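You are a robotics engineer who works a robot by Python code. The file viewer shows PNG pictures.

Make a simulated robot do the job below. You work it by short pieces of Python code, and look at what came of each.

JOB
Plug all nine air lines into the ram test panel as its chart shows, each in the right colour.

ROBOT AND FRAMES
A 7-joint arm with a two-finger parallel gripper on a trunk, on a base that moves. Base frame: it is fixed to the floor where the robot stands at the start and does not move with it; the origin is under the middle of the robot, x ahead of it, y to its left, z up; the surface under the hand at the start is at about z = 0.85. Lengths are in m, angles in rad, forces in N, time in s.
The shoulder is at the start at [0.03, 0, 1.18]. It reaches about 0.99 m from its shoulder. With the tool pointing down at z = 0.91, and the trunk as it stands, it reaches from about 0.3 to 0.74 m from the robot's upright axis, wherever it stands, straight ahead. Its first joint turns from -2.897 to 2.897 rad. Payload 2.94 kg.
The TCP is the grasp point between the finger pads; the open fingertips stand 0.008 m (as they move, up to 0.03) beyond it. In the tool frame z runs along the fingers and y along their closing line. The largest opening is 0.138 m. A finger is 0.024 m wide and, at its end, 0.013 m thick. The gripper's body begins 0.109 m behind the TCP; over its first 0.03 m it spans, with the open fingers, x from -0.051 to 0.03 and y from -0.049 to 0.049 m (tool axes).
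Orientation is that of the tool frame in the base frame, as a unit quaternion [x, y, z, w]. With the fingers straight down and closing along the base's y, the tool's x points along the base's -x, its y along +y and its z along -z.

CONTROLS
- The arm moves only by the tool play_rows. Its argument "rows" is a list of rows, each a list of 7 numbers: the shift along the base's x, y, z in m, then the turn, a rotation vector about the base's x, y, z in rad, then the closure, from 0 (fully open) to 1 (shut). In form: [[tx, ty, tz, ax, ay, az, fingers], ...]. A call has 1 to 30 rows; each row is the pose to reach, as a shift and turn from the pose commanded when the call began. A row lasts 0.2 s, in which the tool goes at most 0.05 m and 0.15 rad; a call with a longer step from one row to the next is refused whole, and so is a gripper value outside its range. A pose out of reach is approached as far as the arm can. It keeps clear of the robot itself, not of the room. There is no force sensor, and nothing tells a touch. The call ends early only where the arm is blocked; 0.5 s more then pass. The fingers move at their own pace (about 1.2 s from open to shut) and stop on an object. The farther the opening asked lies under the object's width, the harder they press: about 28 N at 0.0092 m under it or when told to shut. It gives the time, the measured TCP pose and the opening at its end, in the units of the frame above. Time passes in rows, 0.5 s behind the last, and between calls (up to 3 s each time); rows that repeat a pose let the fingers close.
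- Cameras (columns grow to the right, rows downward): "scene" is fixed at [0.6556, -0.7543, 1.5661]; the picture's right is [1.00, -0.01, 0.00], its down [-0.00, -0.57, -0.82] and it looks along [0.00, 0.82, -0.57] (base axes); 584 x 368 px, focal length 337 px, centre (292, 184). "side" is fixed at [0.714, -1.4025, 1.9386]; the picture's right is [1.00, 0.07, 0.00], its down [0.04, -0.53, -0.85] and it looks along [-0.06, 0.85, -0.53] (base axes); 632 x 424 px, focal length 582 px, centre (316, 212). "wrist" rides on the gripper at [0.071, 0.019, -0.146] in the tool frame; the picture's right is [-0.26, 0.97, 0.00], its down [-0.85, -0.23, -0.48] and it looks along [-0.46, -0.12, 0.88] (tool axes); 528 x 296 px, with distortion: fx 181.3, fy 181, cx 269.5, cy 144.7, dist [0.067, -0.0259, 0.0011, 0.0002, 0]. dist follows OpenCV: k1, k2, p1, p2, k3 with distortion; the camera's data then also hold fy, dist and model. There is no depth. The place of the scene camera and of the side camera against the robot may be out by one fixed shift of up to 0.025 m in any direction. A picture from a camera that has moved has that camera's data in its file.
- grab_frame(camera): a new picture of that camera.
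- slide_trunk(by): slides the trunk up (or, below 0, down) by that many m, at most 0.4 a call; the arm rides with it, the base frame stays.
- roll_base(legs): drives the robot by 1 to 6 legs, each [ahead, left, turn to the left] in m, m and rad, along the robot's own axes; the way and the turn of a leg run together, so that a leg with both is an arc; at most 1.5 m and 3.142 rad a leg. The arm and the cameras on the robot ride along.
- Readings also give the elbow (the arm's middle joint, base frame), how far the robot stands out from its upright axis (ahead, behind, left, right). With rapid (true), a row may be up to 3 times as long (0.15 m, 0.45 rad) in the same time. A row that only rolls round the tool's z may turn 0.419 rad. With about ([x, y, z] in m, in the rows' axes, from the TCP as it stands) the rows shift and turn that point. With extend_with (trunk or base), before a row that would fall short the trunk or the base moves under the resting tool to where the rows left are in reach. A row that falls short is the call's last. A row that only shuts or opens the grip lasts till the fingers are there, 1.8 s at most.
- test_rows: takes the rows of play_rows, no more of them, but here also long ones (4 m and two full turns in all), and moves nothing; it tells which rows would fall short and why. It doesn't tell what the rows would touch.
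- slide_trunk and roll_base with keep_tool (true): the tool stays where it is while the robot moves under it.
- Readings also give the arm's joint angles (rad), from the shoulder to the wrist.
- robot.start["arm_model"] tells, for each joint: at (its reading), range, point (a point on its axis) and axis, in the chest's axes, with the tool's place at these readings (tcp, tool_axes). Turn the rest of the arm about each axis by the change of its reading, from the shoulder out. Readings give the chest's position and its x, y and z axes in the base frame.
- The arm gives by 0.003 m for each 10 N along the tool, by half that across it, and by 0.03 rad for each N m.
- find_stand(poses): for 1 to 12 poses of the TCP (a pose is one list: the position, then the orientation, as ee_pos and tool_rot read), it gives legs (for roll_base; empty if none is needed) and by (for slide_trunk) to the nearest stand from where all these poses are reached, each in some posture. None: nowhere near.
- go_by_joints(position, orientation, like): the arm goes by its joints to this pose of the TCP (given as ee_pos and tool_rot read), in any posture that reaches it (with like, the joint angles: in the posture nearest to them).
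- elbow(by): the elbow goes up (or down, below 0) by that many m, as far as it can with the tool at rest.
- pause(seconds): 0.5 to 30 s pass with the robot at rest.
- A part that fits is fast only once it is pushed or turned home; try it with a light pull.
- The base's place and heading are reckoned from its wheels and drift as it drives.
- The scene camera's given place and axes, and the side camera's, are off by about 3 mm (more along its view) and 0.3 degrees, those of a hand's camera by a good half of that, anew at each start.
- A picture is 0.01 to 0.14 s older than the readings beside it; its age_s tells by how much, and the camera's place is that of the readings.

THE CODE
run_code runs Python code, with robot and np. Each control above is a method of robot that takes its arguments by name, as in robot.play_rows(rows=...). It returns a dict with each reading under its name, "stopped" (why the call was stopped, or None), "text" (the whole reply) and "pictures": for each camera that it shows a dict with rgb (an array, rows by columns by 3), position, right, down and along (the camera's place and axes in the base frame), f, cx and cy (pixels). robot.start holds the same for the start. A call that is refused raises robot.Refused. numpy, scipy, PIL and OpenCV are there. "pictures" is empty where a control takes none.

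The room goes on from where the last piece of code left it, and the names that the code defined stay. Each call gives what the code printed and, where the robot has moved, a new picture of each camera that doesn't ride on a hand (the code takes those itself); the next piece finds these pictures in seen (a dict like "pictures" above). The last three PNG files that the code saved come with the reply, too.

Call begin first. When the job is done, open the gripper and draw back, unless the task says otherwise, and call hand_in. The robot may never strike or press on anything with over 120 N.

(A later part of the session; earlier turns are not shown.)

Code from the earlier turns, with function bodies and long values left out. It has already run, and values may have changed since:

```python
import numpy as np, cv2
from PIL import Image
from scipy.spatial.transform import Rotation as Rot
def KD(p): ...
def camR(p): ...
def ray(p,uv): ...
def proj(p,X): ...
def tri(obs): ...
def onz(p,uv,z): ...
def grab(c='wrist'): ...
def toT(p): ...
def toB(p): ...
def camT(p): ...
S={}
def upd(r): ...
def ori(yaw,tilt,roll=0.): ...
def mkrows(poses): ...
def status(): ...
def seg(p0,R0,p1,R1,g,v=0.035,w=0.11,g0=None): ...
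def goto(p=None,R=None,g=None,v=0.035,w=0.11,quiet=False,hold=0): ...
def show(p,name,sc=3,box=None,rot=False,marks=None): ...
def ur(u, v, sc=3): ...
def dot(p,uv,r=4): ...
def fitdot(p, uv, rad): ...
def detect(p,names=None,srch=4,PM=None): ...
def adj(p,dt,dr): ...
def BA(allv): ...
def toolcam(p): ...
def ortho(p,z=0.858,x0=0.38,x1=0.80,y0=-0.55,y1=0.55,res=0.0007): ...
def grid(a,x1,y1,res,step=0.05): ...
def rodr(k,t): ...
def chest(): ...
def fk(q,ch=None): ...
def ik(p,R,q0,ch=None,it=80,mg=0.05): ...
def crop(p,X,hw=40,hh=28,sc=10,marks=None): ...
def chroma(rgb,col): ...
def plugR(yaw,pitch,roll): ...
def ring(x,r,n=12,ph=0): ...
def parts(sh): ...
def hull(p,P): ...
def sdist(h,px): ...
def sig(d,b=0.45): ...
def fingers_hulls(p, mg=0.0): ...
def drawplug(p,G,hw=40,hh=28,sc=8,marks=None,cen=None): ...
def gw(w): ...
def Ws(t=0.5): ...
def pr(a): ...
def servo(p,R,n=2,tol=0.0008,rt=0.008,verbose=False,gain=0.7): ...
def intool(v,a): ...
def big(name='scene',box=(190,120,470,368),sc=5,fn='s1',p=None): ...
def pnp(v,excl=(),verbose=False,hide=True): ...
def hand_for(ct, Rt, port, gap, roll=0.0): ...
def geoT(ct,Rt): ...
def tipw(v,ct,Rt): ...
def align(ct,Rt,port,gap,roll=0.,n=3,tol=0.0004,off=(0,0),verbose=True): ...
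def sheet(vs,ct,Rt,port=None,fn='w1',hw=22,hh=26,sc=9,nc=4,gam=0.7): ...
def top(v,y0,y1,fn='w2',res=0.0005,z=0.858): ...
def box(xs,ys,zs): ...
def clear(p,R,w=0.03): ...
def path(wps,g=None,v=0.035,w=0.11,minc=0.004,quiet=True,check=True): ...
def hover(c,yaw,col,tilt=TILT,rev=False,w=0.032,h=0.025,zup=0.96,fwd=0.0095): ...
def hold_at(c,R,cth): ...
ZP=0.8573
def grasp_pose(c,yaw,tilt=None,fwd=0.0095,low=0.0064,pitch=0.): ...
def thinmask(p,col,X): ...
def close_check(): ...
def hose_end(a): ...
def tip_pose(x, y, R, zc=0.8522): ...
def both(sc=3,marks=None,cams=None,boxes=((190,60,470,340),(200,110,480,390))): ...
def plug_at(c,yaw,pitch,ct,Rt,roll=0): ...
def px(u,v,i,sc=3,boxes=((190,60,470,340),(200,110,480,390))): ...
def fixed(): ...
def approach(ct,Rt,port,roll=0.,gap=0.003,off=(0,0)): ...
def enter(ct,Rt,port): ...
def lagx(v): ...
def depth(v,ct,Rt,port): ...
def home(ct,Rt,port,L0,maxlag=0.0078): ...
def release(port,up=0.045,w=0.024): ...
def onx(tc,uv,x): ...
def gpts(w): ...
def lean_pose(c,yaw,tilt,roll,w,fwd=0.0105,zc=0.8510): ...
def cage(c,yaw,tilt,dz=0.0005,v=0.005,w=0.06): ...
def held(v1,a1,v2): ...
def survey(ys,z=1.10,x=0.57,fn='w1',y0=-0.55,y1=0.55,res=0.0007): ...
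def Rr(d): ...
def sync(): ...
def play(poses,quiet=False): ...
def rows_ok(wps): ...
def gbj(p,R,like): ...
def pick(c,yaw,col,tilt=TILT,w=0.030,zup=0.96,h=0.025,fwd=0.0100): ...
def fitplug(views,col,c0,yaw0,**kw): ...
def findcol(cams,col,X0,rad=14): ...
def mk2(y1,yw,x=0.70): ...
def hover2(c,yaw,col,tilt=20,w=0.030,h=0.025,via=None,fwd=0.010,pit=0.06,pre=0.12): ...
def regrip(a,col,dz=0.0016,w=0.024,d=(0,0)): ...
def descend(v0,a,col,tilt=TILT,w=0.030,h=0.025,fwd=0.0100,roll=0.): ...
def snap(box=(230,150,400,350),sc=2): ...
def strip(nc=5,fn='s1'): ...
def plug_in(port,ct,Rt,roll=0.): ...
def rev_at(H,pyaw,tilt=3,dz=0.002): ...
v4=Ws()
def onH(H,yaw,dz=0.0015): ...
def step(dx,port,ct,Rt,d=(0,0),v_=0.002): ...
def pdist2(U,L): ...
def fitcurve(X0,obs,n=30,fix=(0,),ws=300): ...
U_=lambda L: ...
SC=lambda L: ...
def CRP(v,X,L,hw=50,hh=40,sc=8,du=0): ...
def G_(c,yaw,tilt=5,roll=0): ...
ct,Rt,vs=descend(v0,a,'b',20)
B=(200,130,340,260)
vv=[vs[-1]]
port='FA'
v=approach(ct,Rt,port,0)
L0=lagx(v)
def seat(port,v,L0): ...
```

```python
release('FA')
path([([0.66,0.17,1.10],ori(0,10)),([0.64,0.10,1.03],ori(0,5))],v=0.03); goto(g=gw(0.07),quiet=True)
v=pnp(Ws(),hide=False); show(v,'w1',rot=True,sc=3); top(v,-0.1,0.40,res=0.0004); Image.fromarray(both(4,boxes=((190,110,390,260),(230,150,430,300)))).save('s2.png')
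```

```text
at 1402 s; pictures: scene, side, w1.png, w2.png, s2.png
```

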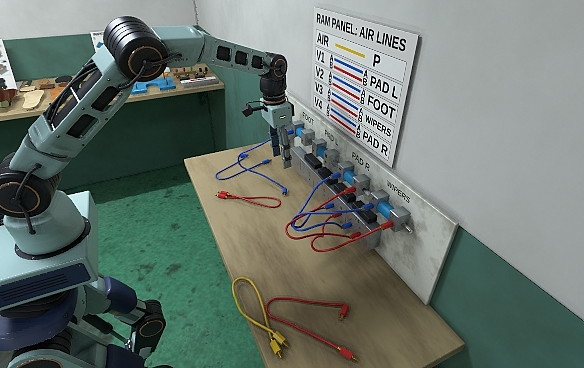

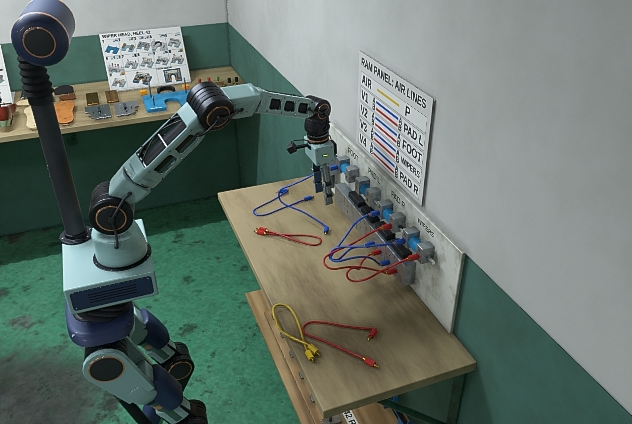

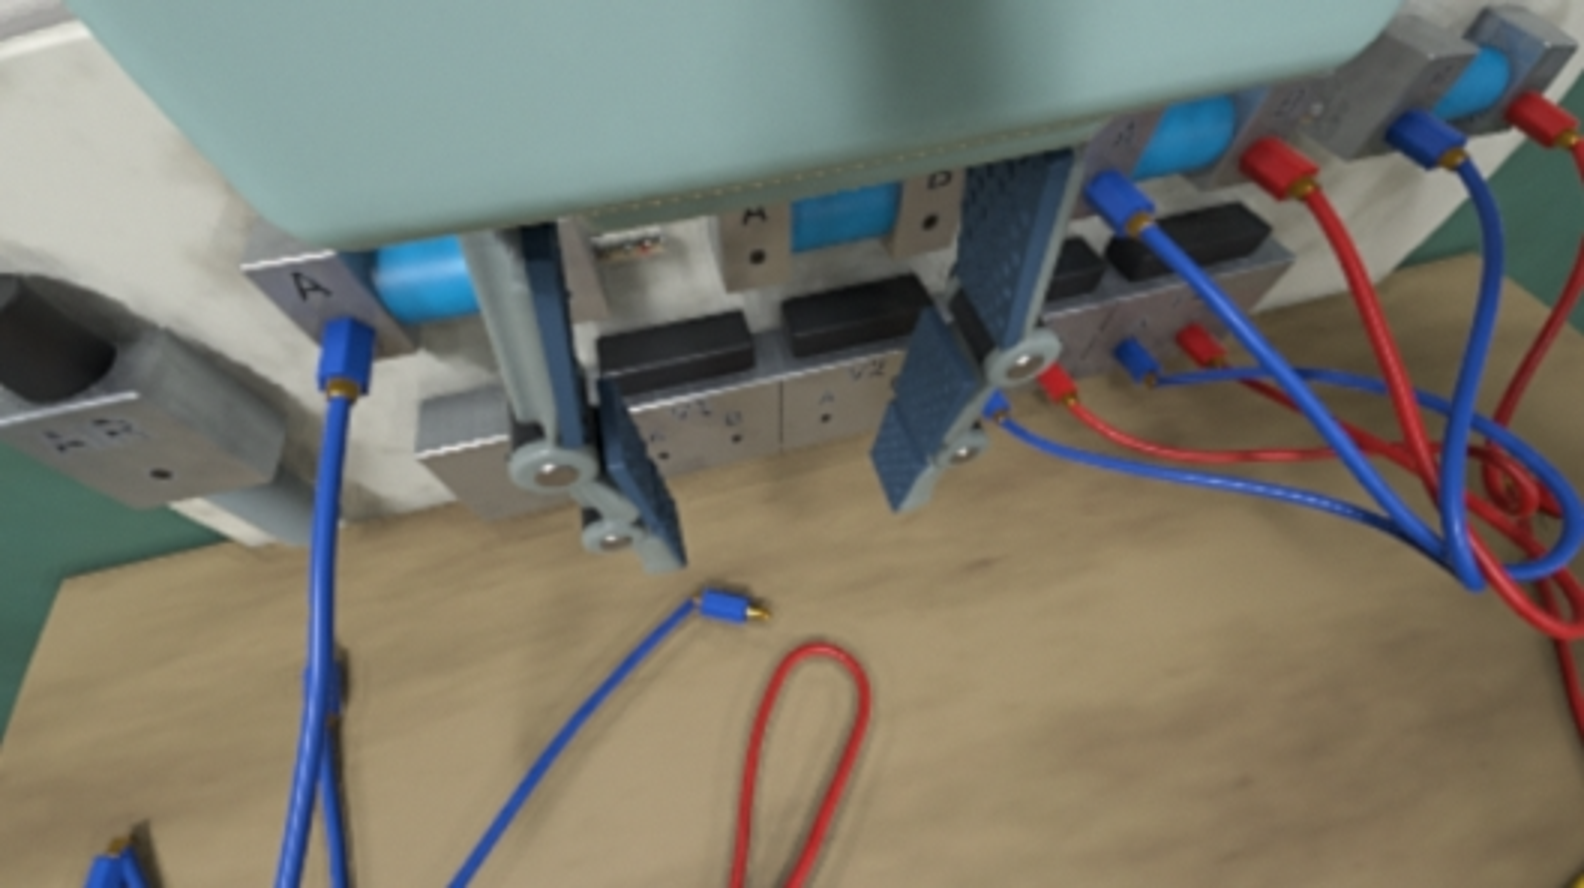

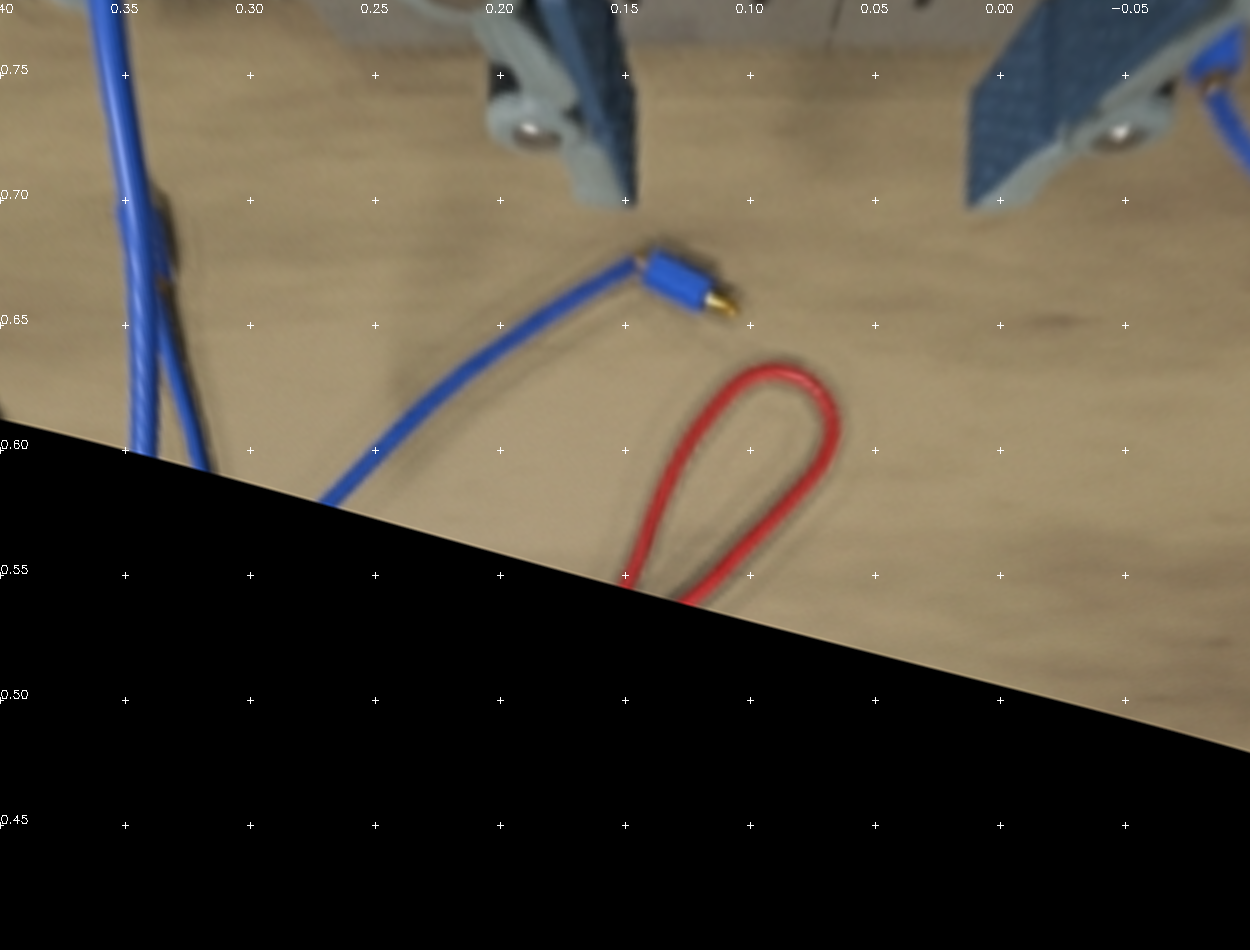

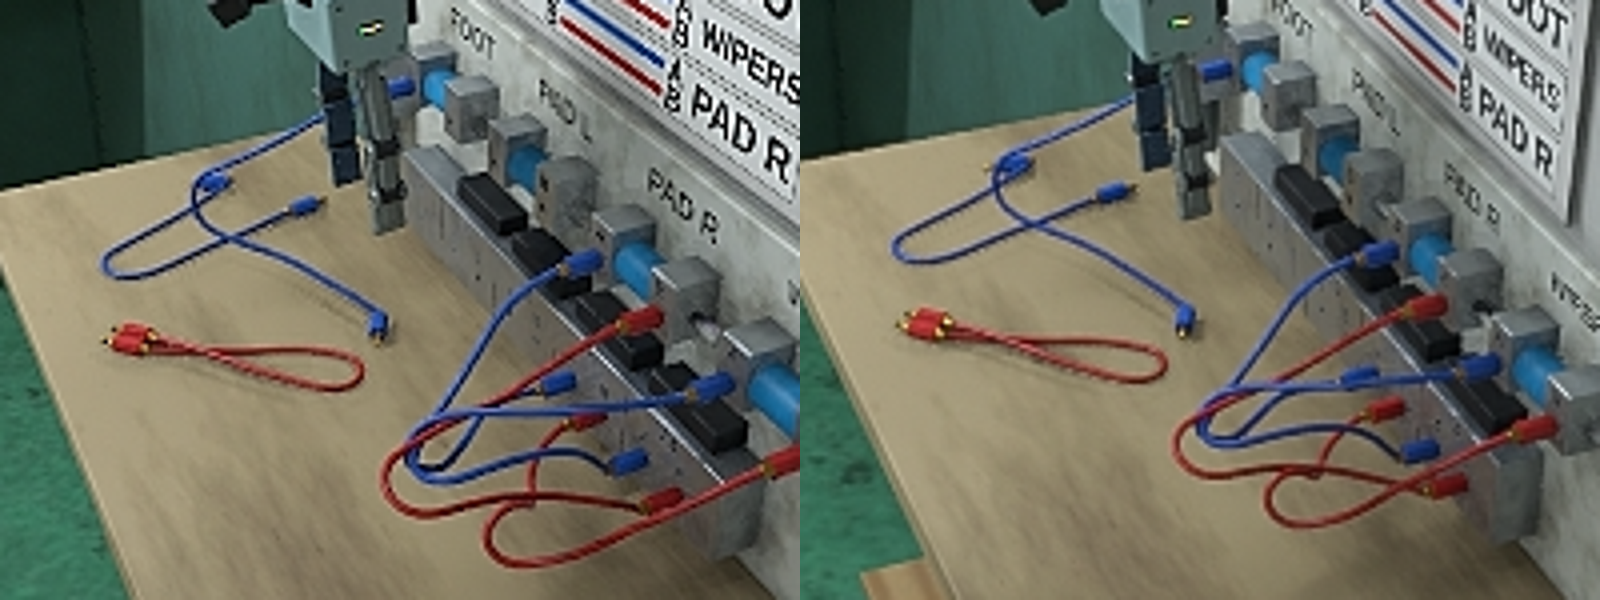

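```python
def up_hover(c,yaw,hy,tilt,col,w=0.032,h=0.03,via=None):
    R=ori(hy,tilt); p=tip_pose(c[0],c[1],R); print('clear',clear(p,R,w))
    goto(g=gw(w),quiet=True); wp=list(via or [])+[(p+[0,0,h+0.04],R),(p+[0,0,h],R)]
    t=rows_ok([(a if a is not None else S['cp'],b if b is not None else S['cR']) for a,b in wp]+[(p,R)])
    if 'every row' not in t: raise RuntimeError(t)
    path(wp[:-1]); path(wp[-1:],v=0.02)
    v=Ws(); a,e,G=fitplug([v],col,[c[0],c[1],ZP],yaw,sd=(.01,.01,.0002,.3,.005,.02),iters=(2.5,1.5,0.8,0.5)); print(pr(a),round(e,3),status())
    Image.fromarray(drawplug(v,G,60,45,8)).save('w1.png'); show(v,'w2',rot=True,sc=2); return v,a
def up_grip(v0,c,hy,tilt,zc=0.8522):
    R=ori(hy,tilt); p=tip_pose(c[0],c[1],R,zc); err=v0['tp']-S['cp']
    path([(p-err+[0,0,0.012],R),(p-err+[0,0,0.0005],R)],v=0.012,minc=0.001); v1=servo(p,R,n=1)
    goto(g=gw(0.019),quiet=True); goto(g=1.0,hold=1,quiet=True); v2=Ws(); print('closed',status()); return v1,v2
def about(H,dyaw,d=(0,0,0),n=None):
    n=n or max(2,int(abs(dyaw)/10)); H=np.array([H[0],H[1],0.]); out=[]
    for s in np.linspace(0,1,n+1)[1:]:
        Q=Rot.from_rotvec([0,0,np.radians(dyaw*s)]).as_matrix(); out.append((H+Q@(S['cp']-H)+np.array(d)*s,Q@S['cR']))
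    return out
v0,a=up_hover([0.668,0.129],-118,-108,-8,'b',via=[([0.65,0.10,1.03],ori(-60,0))])
```

```text
clear (0.0167, 'cam')
c=[0.6674 0.1289 0.8573] ypr=[-117.1   -0.     0.1] 0.104 t=1408.1 p=[0.6686 0.1226 0.9149] err_mm=[ 1.9 -2.4  1.3] roterr=[ 0.004  0.    -0.001] w=0.0318 q=[-0.04  0.97  0.18  1.14 -0.02  0.97  2.04]
at 1408 s; pictures: scene, side, w1.png, w2.png
```

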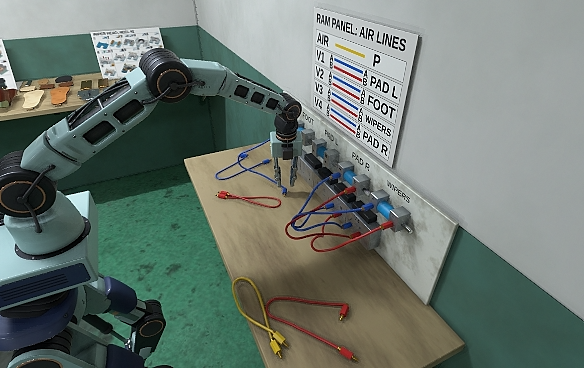

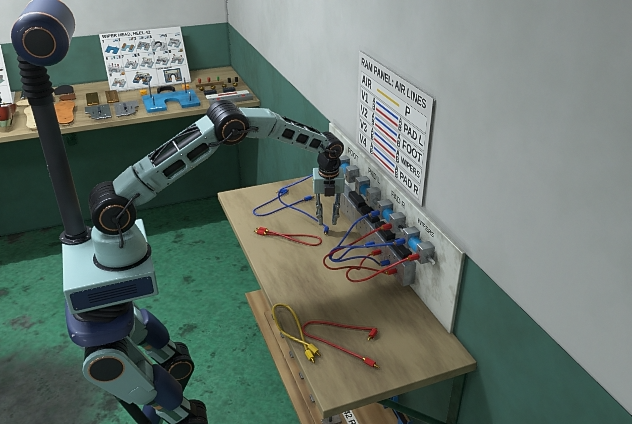

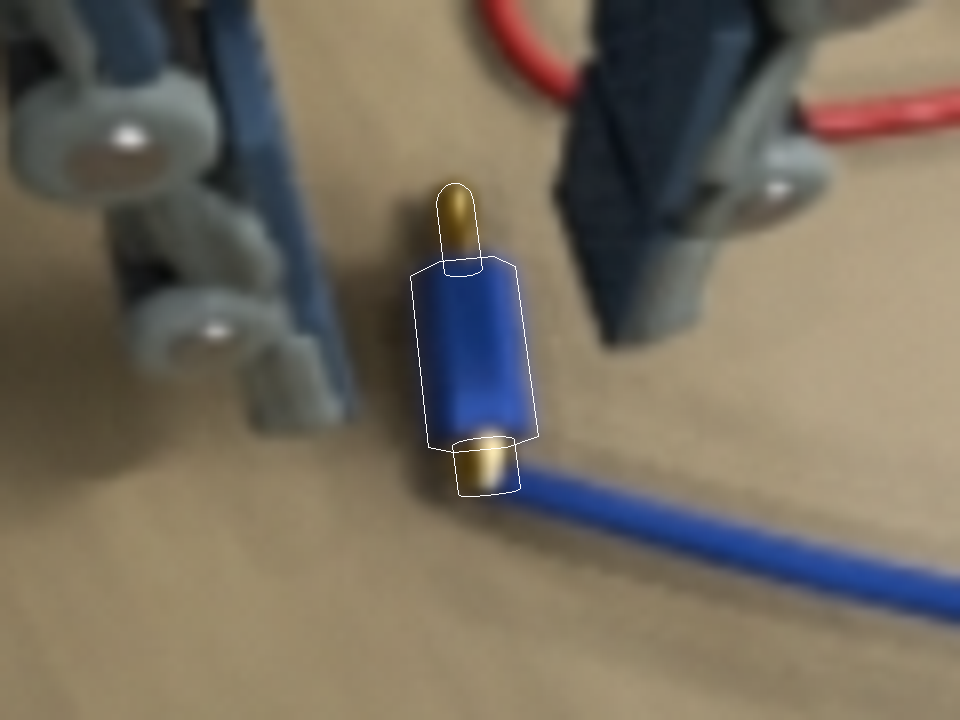

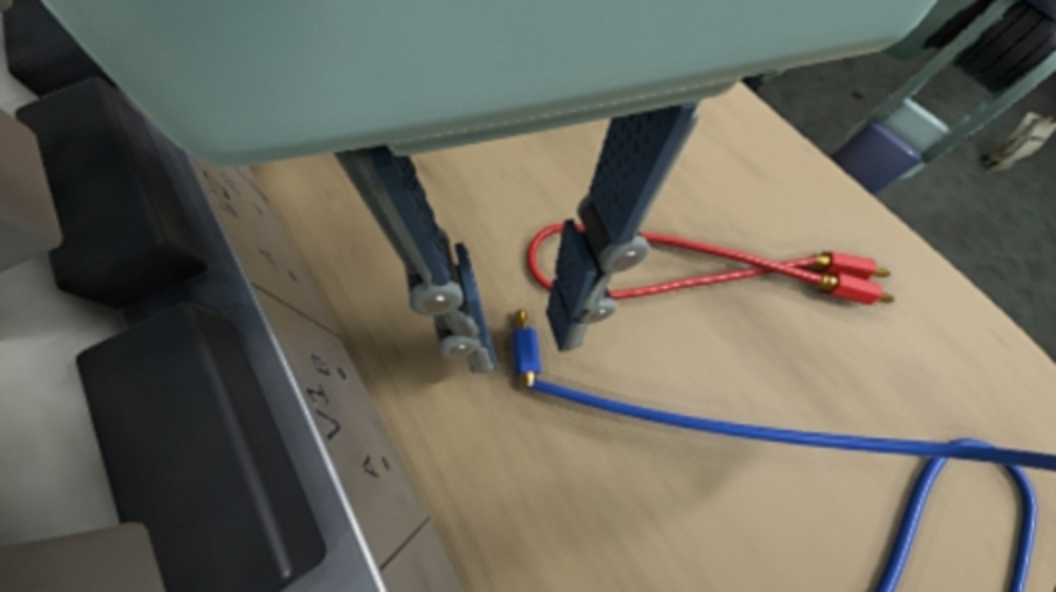

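```python
v1,v2=up_grip(v0,a[:2],-110,-8)
H=a[:2]-0.02*np.array([np.cos(a[3]),np.sin(a[3])])
goto(S['cp']+[0,0,0.001],quiet=True)
path(about(H,85,(-0.008,-0.03,0)),v=0.01,w=0.08,minc=0.001); v3=Ws()
goto(g=gw(0.03),quiet=True); goto(S['cp']+[0,0,0.03],quiet=True,v=0.015); v4=Ws()
Image.fromarray(np.vstack([show(x,None,rot=True,sc=2) for x in (v3,v4)])).save('w1.png'); top(v4,-0.1,0.35);
```

```text
closed t=1411.6 p=[0.6669 0.1257 0.8848] err_mm=[ 2.8 -1.8  2.4] roterr=[0.002 0.003 0.002] w=0.0158 q=[-0.05  1.01  0.16  1.17 -0.01  0.91  2.06]
Traceback (most recent call last):
  File "code209", line 5, in <module>
    path(about(H,85,(-0.008,-0.03,0)),v=0.01,w=0.08,minc=0.001); v3=Ws()
    ~~~~^^^^^^^^^^^^^^^^^^^^^^^^^^^^^^^^^^^^^^^^^^^^^^^^^^^^^^^
  File "code23", line 26, in path
    if cs[0]<minc: raise RuntimeError(f'clearance {cs}')
                   ^^^^^^^^^^^^^^^^^^^^^^^^^^^^^^^^^^^^^
RuntimeError: clearance (-0.0158, 'mod')
at 1412 s; pictures: scene, side
```

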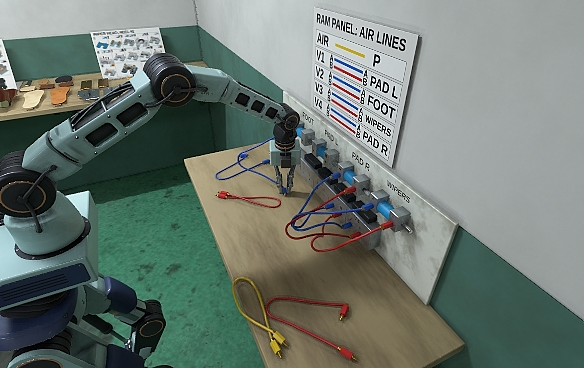

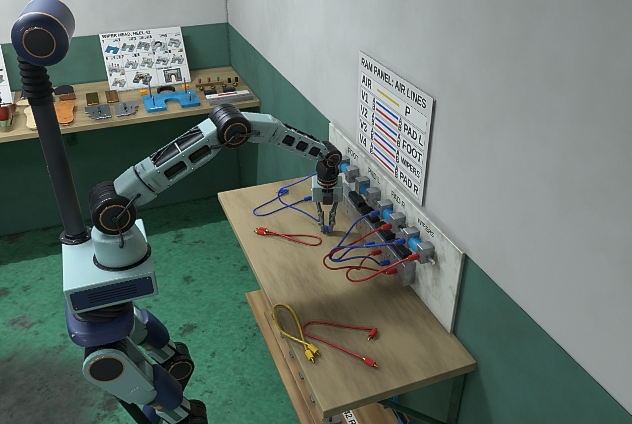

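```python
for dy,d in [(85,(-0.03,0,0)),(85,(-0.035,0.005,0)),(75,(-0.028,0,0)),(80,(-0.032,0,0))]:
    W=about(H,dy,d); print(dy,d,[clear(p,R,0.03) for p,R in W][::2],clear(*W[-1],0.03),W[-1][0])
```

```text
85 (-0.03, 0, 0) [(0.0287, 'cam'), (0.0242, 'body'), (0.0115, 'body'), (0.0084, 'mod')] (0.0062, 'mod') [0.6646 0.1327 0.8834]
85 (-0.035, 0.005, 0) [(0.0294, 'cam'), (0.0261, 'body'), (0.0146, 'body'), (0.0128, 'mod')] (0.0112, 'mod') [0.6596 0.1377 0.8834]
75 (-0.028, 0, 0) [(0.0291, 'cam'), (0.0247, 'body'), (0.0124, 'body'), (0.0097, 'mod')] (0.0097, 'mod') [0.6639 0.1297 0.8834]
80 (-0.032, 0, 0) [(0.0285, 'cam'), (0.0272, 'body'), (0.0151, 'body'), (0.0123, 'body')] (0.0106, 'mod') [0.6613 0.1312 0.8834]
at 1412 s; pictures: none, as the robot has not moved
```

```python
path(about(H,85,(-0.035,0.005,0)),v=0.01,w=0.08,minc=0.001); v3=Ws()
goto(g=gw(0.03),quiet=True); goto(S['cp']+[0,0,0.03],quiet=True,v=0.015); v4=Ws()
Image.fromarray(np.vstack([show(x,None,rot=True,sc=2) for x in (v3,v4)])).save('w1.png'); top(v4,-0.1,0.35);
```

```text
at 1420 s; pictures: scene, side, w1.png, w2.png
```

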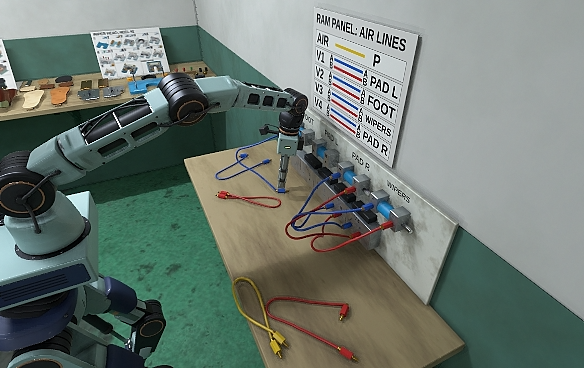

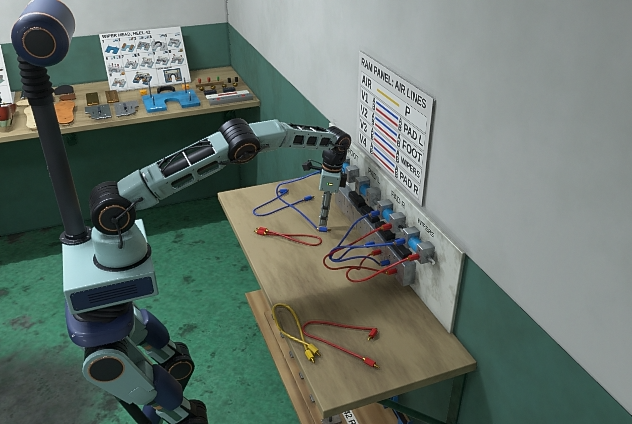

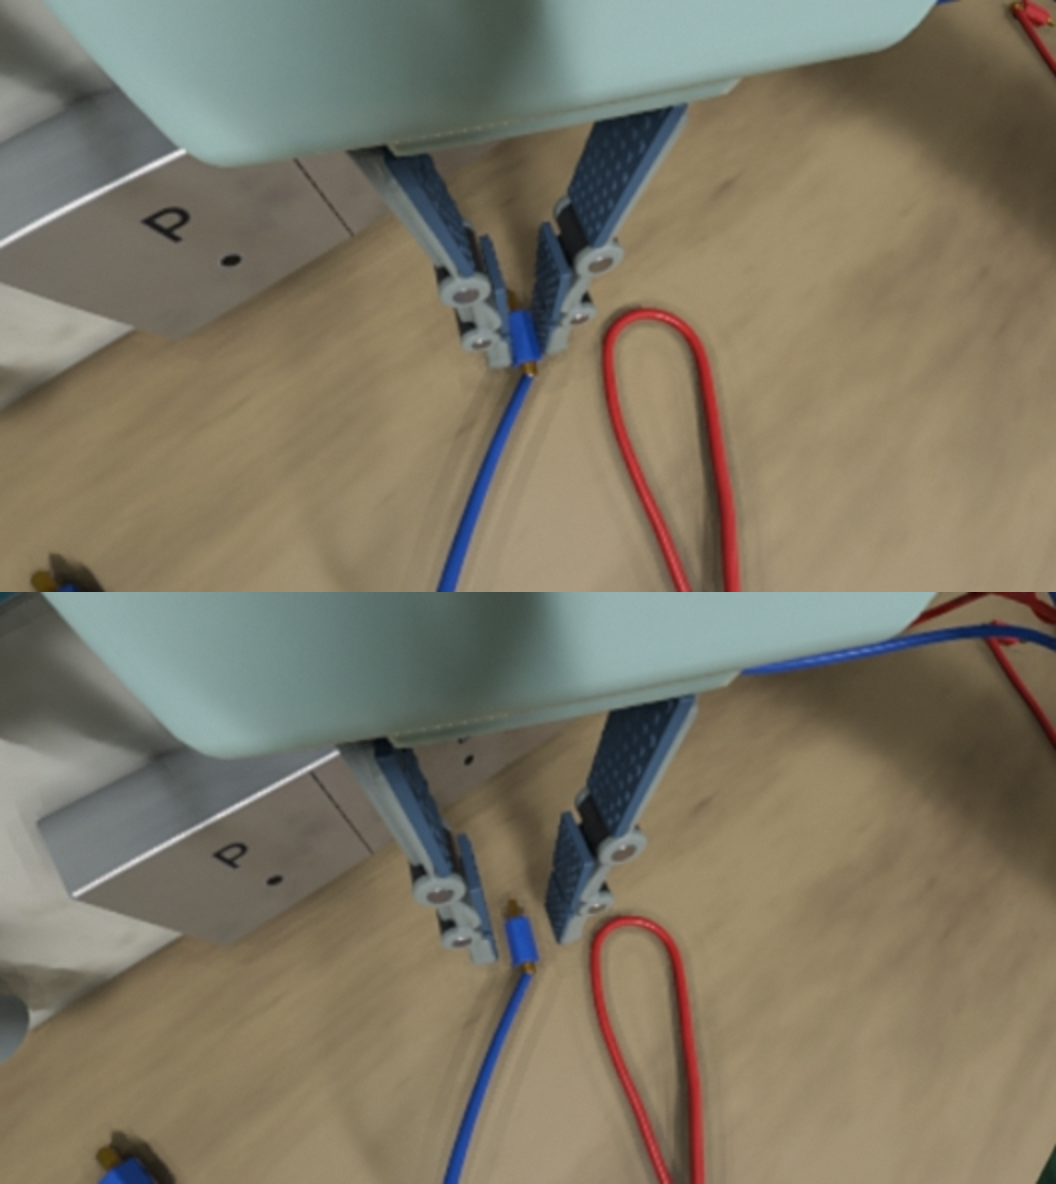

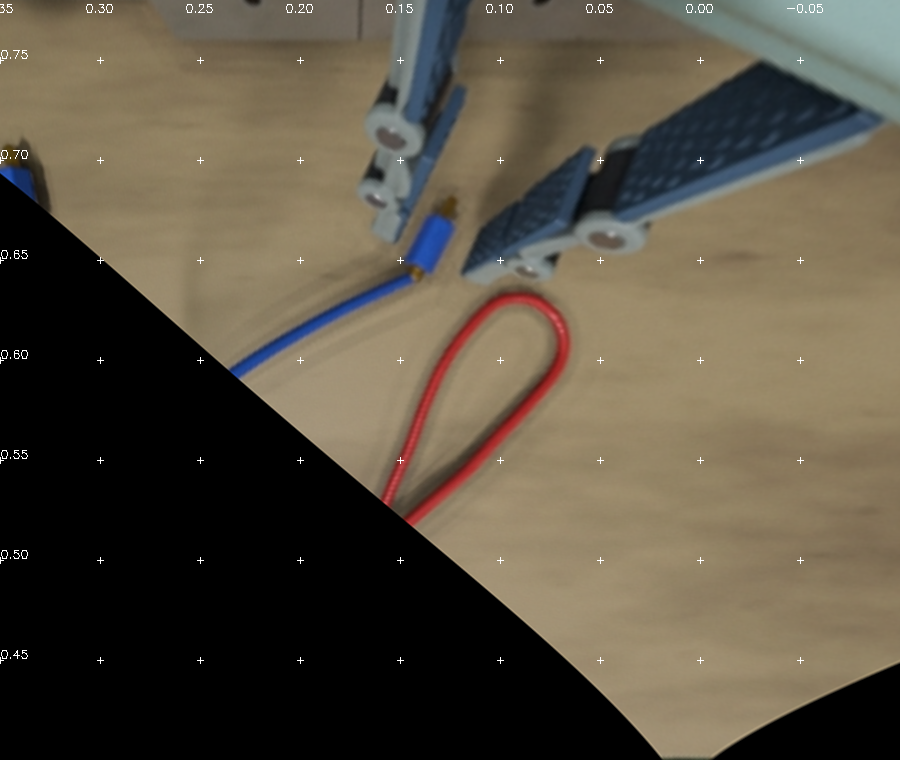

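```python
v0,a,G=hover2([0.659,0.134,ZP],-27,'b',tilt=20,pre=0.001)
ct,Rt,vs=descend(v0,a,'b',20); print(ct)
path([plug_at([0.672,0.11,ZP+0.0015],-45,0,ct,Rt),plug_at([0.68,0.07,ZP+0.0015],-62,0,ct,Rt)],v=0.008,w=0.07,minc=0.001); v=Ws(); vs.append(v)
sheet(vs,ct,Rt,fn='w1'); top(v,-0.1,0.35); Image.fromarray(both(4,boxes=((190,110,390,260),(230,150,430,300)))).save('s2.png')
```

```text
clear at grasp (0.0334, 'kn')
c=[0.6588 0.1357 0.8573] ypr=[-27.   -0.    0.1] 0.065 t=1422.4 p=[0.6518 0.1354 0.9097] err_mm=[ 3.1 -3.8  1.5] roterr=[-0.002 -0.002 -0.001] w=0.0301 q=[-0.21  0.83  0.17  1.5  -0.62  0.66  1.25]
low c=[0.6595 0.1361 0.8573] ypr=[-27.7  -0.    0.1] 0.082 corner z 0.8514 [-0.003   0.0003  0.0292]
closed t=1426.0 p=[0.647  0.1422 0.8834] err_mm=[ 1.5 -1.6  1.3] roterr=[-0.001 -0.     0.002] w=0.016 q=[-0.24  0.87  0.14  1.51 -0.64  0.61  1.29]
[-0.003   0.0008  0.0292]
at 1429 s; pictures: scene, side, w1.png, w2.png, s2.png
```

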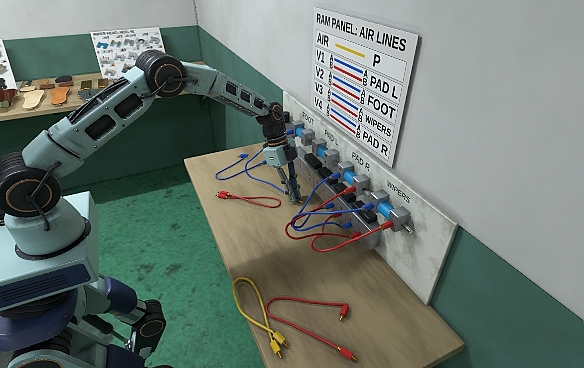

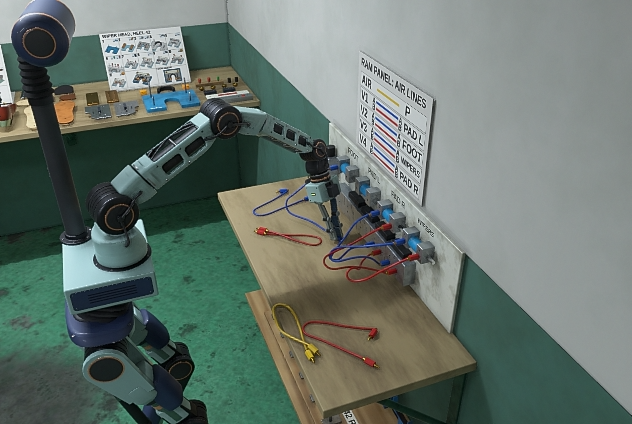

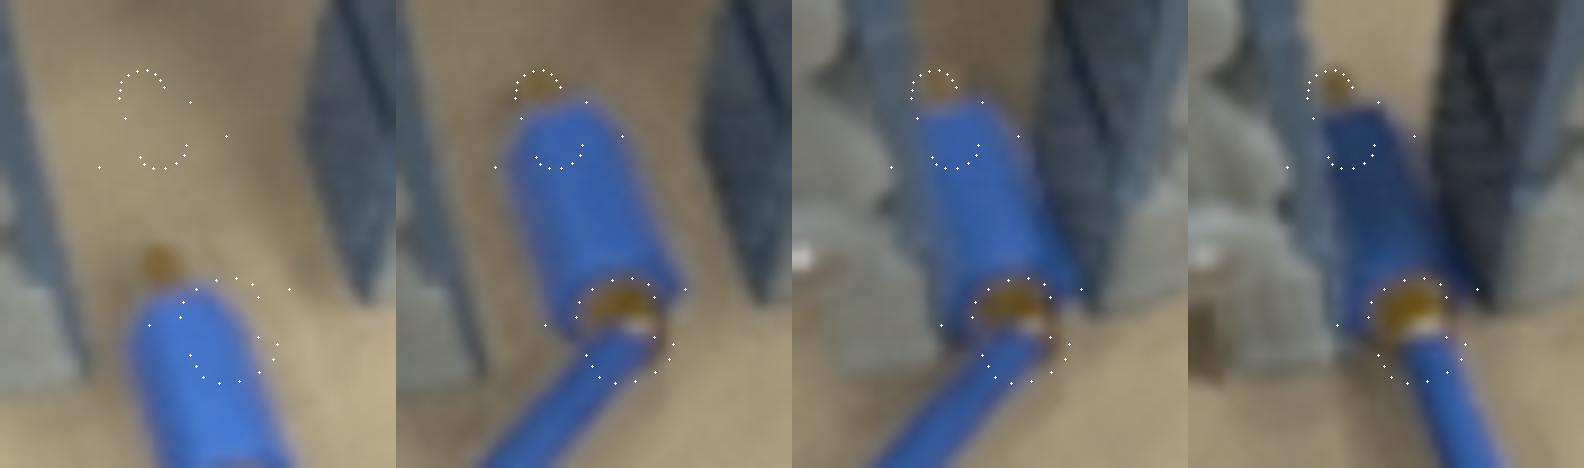

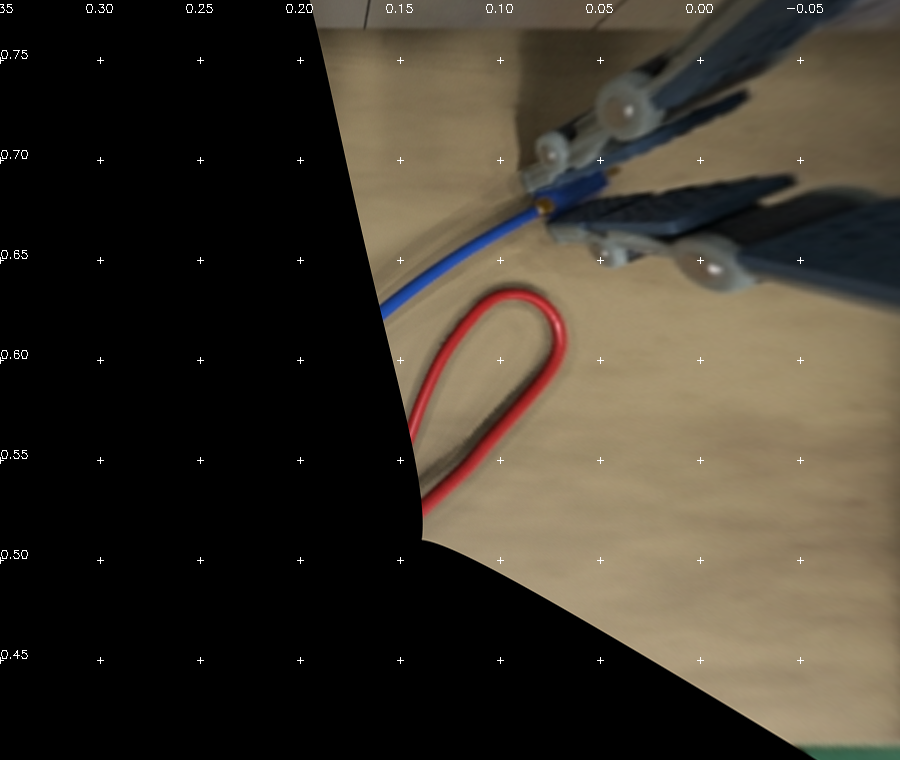

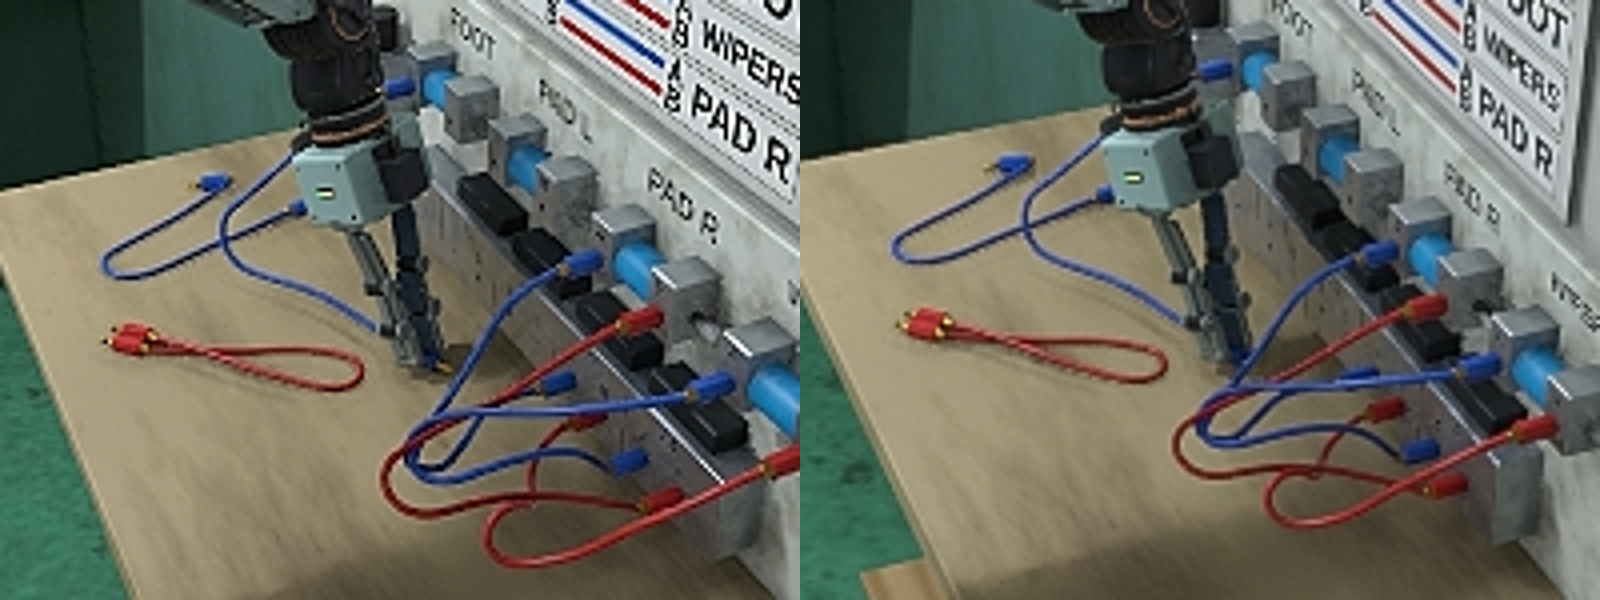

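```python
path([plug_at([0.68,0.065,0.885],-60,0,ct,Rt),plug_at([0.69,0.05,0.90],-25,0,ct,Rt),plug_at([0.705,0.043,0.9017],0,0,ct,Rt)],v=0.01,w=0.07)
port='V2A'; v=approach(ct,Rt,port,0); L0=lagx(v); print(status())
sheet([vs[2],v],ct,Rt,port,sc=12); show(v,'w2',rot=True,sc=2);
```

```text
clear at home (0.0037, 'tip')
   align 4 [-0.32  0.45  0.64] [ 0.    -0.     0.006]
   align 4 [-0.02  0.11 -0.39] [0.    0.    0.006]
t=1437.0 p=[0.7069 0.0422 0.9279] err_mm=[ 2.7 -3.3 -0. ] roterr=[-0.001  0.001 -0.006] w=0.016 q=[ 0.19  0.87  0.42  1.41 -0.6   0.62  0.48]
at 1437 s; pictures: scene, side, w1.png, w2.png
```

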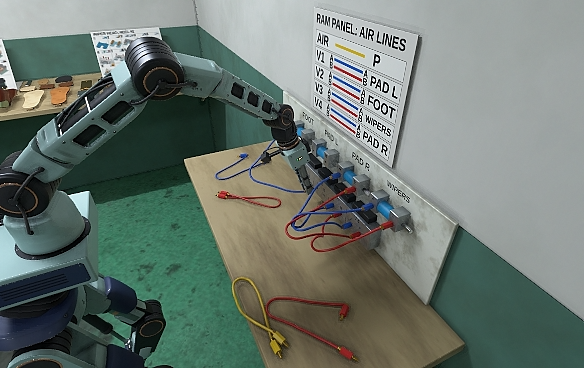

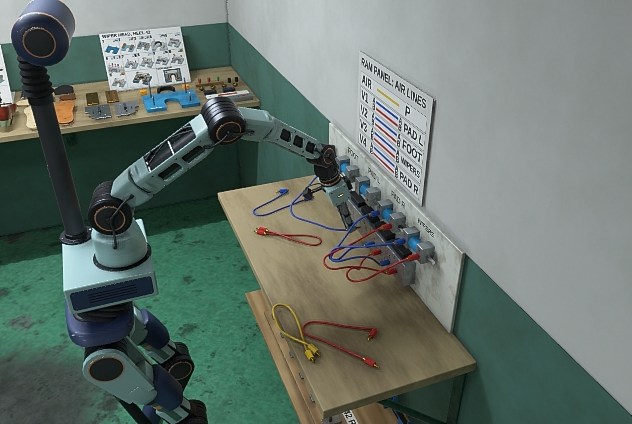

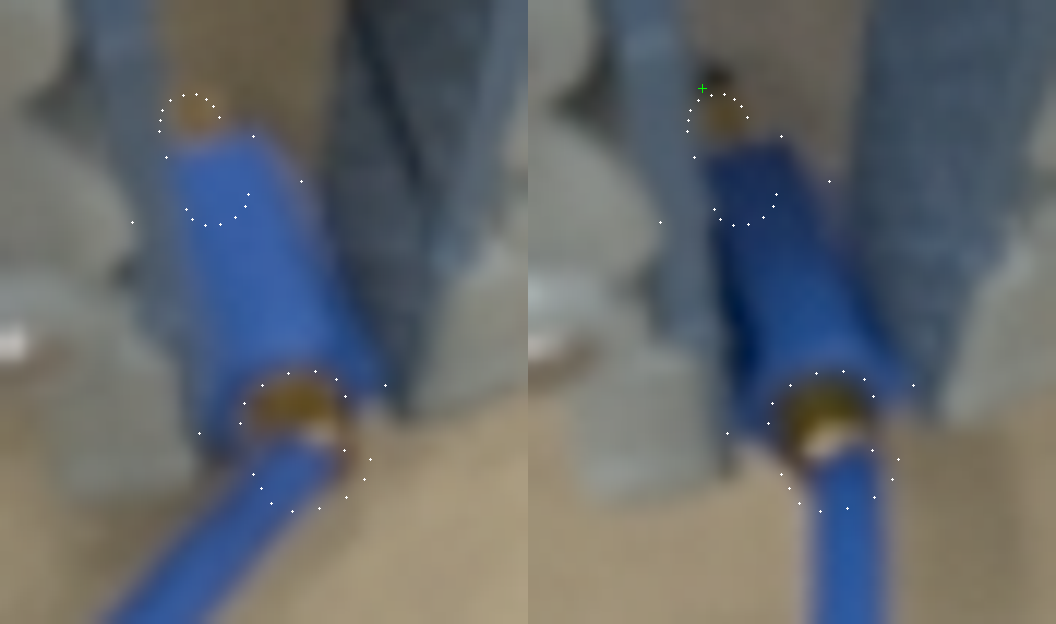

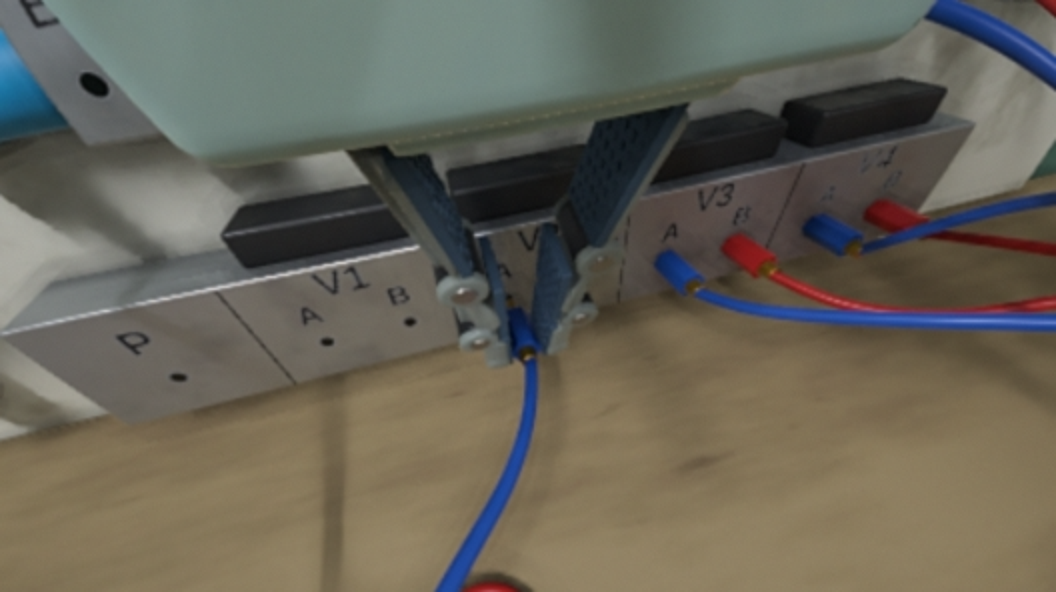

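```python
goto(S['cp']+[0,0,0.0003],quiet=True)
ok=seat(port,v,L0)
```

```text
step 4 tip-port [0.5 0.6 1.2] lag [ 2.5 -2.   1. ] rot [ 0.    -0.001 -0.006] w 0.016
   step 4 tip-port [3.3 0.7 0.8] lag [ 2.  -2.   0.9] rot [ 0.001  0.005 -0.005] w 0.016
   step 4 tip-port [5.3 0.6 1. ] lag [ 1.5 -2.1  1. ] rot [ 0.     0.004 -0.005] w 0.016
   step 4 tip-port [7.2 0.6 1. ] lag [ 1.  -2.   1.1] rot [ 0.     0.006 -0.005] w 0.016
   step 4 tip-port [7.9 0.6 1. ] lag [-0.8 -2.1  1.2] rot [ 0.001  0.009 -0.006] w 0.016
   step 4 tip-port [9.  0.6 1. ] lag [-2.1 -2.   1.3] rot [-0.     0.012 -0.006] w 0.016
   step 4 tip-port [12.2  0.5  0.7] lag [-1.4 -2.1  1. ] rot [ 0.001  0.011 -0.006] w 0.016
   step 4 tip-port [13.2  0.6  0.5] lag [-2.9 -2.1  0.8] rot [ 0.001  0.012 -0.006] w 0.016
   step 4 tip-port [13.6  0.4 -0.5] lag [-4.8 -2.4  0.1] rot [ 0.001  0.02  -0.002] w 0.016
   step 4 tip-port [13.5  0.3  0.2] lag [ 4.4 -2.4  0. ] rot [ 0.001 -0.001 -0.004] w 0.016
depth pushed 13.6, pulled 13.5, pull lag 1.3
OK
at 1450 s; pictures: scene, side, w1.png
```

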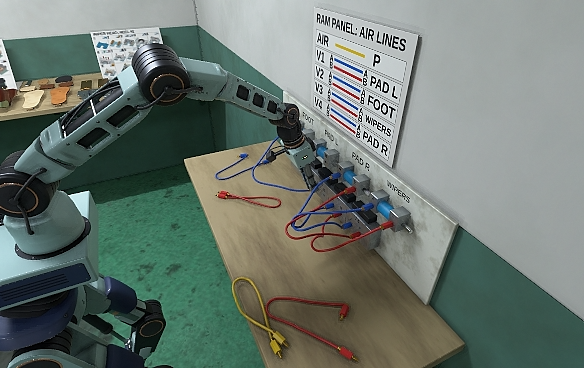

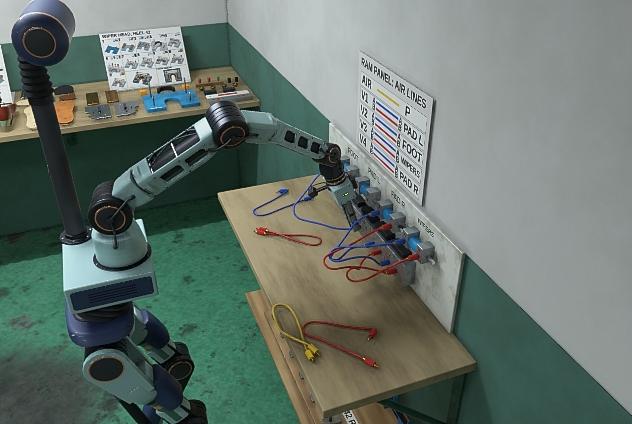

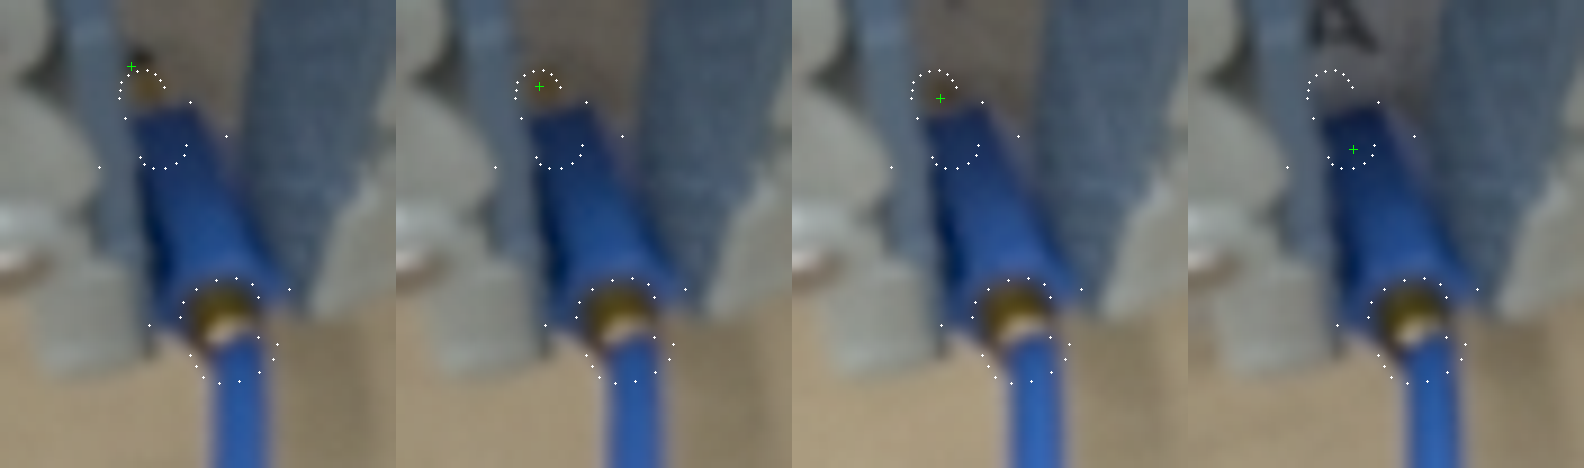

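```python
release('V2A')
path([([0.66,0.05,1.05],ori(0,10)),([0.52,0.14,1.08],ori(0,0))],v=0.03); goto(g=0,quiet=True)
v=pnp(Ws(),hide=False); show(v,'w1',rot=True,sc=3); top(v,-0.1,0.40,res=0.0004); Image.fromarray(both(4,boxes=((190,110,390,260),(230,150,430,300)))).save('s2.png')
```

```text
at 1456 s; pictures: scene, side, w1.png, w2.png, s2.png
```

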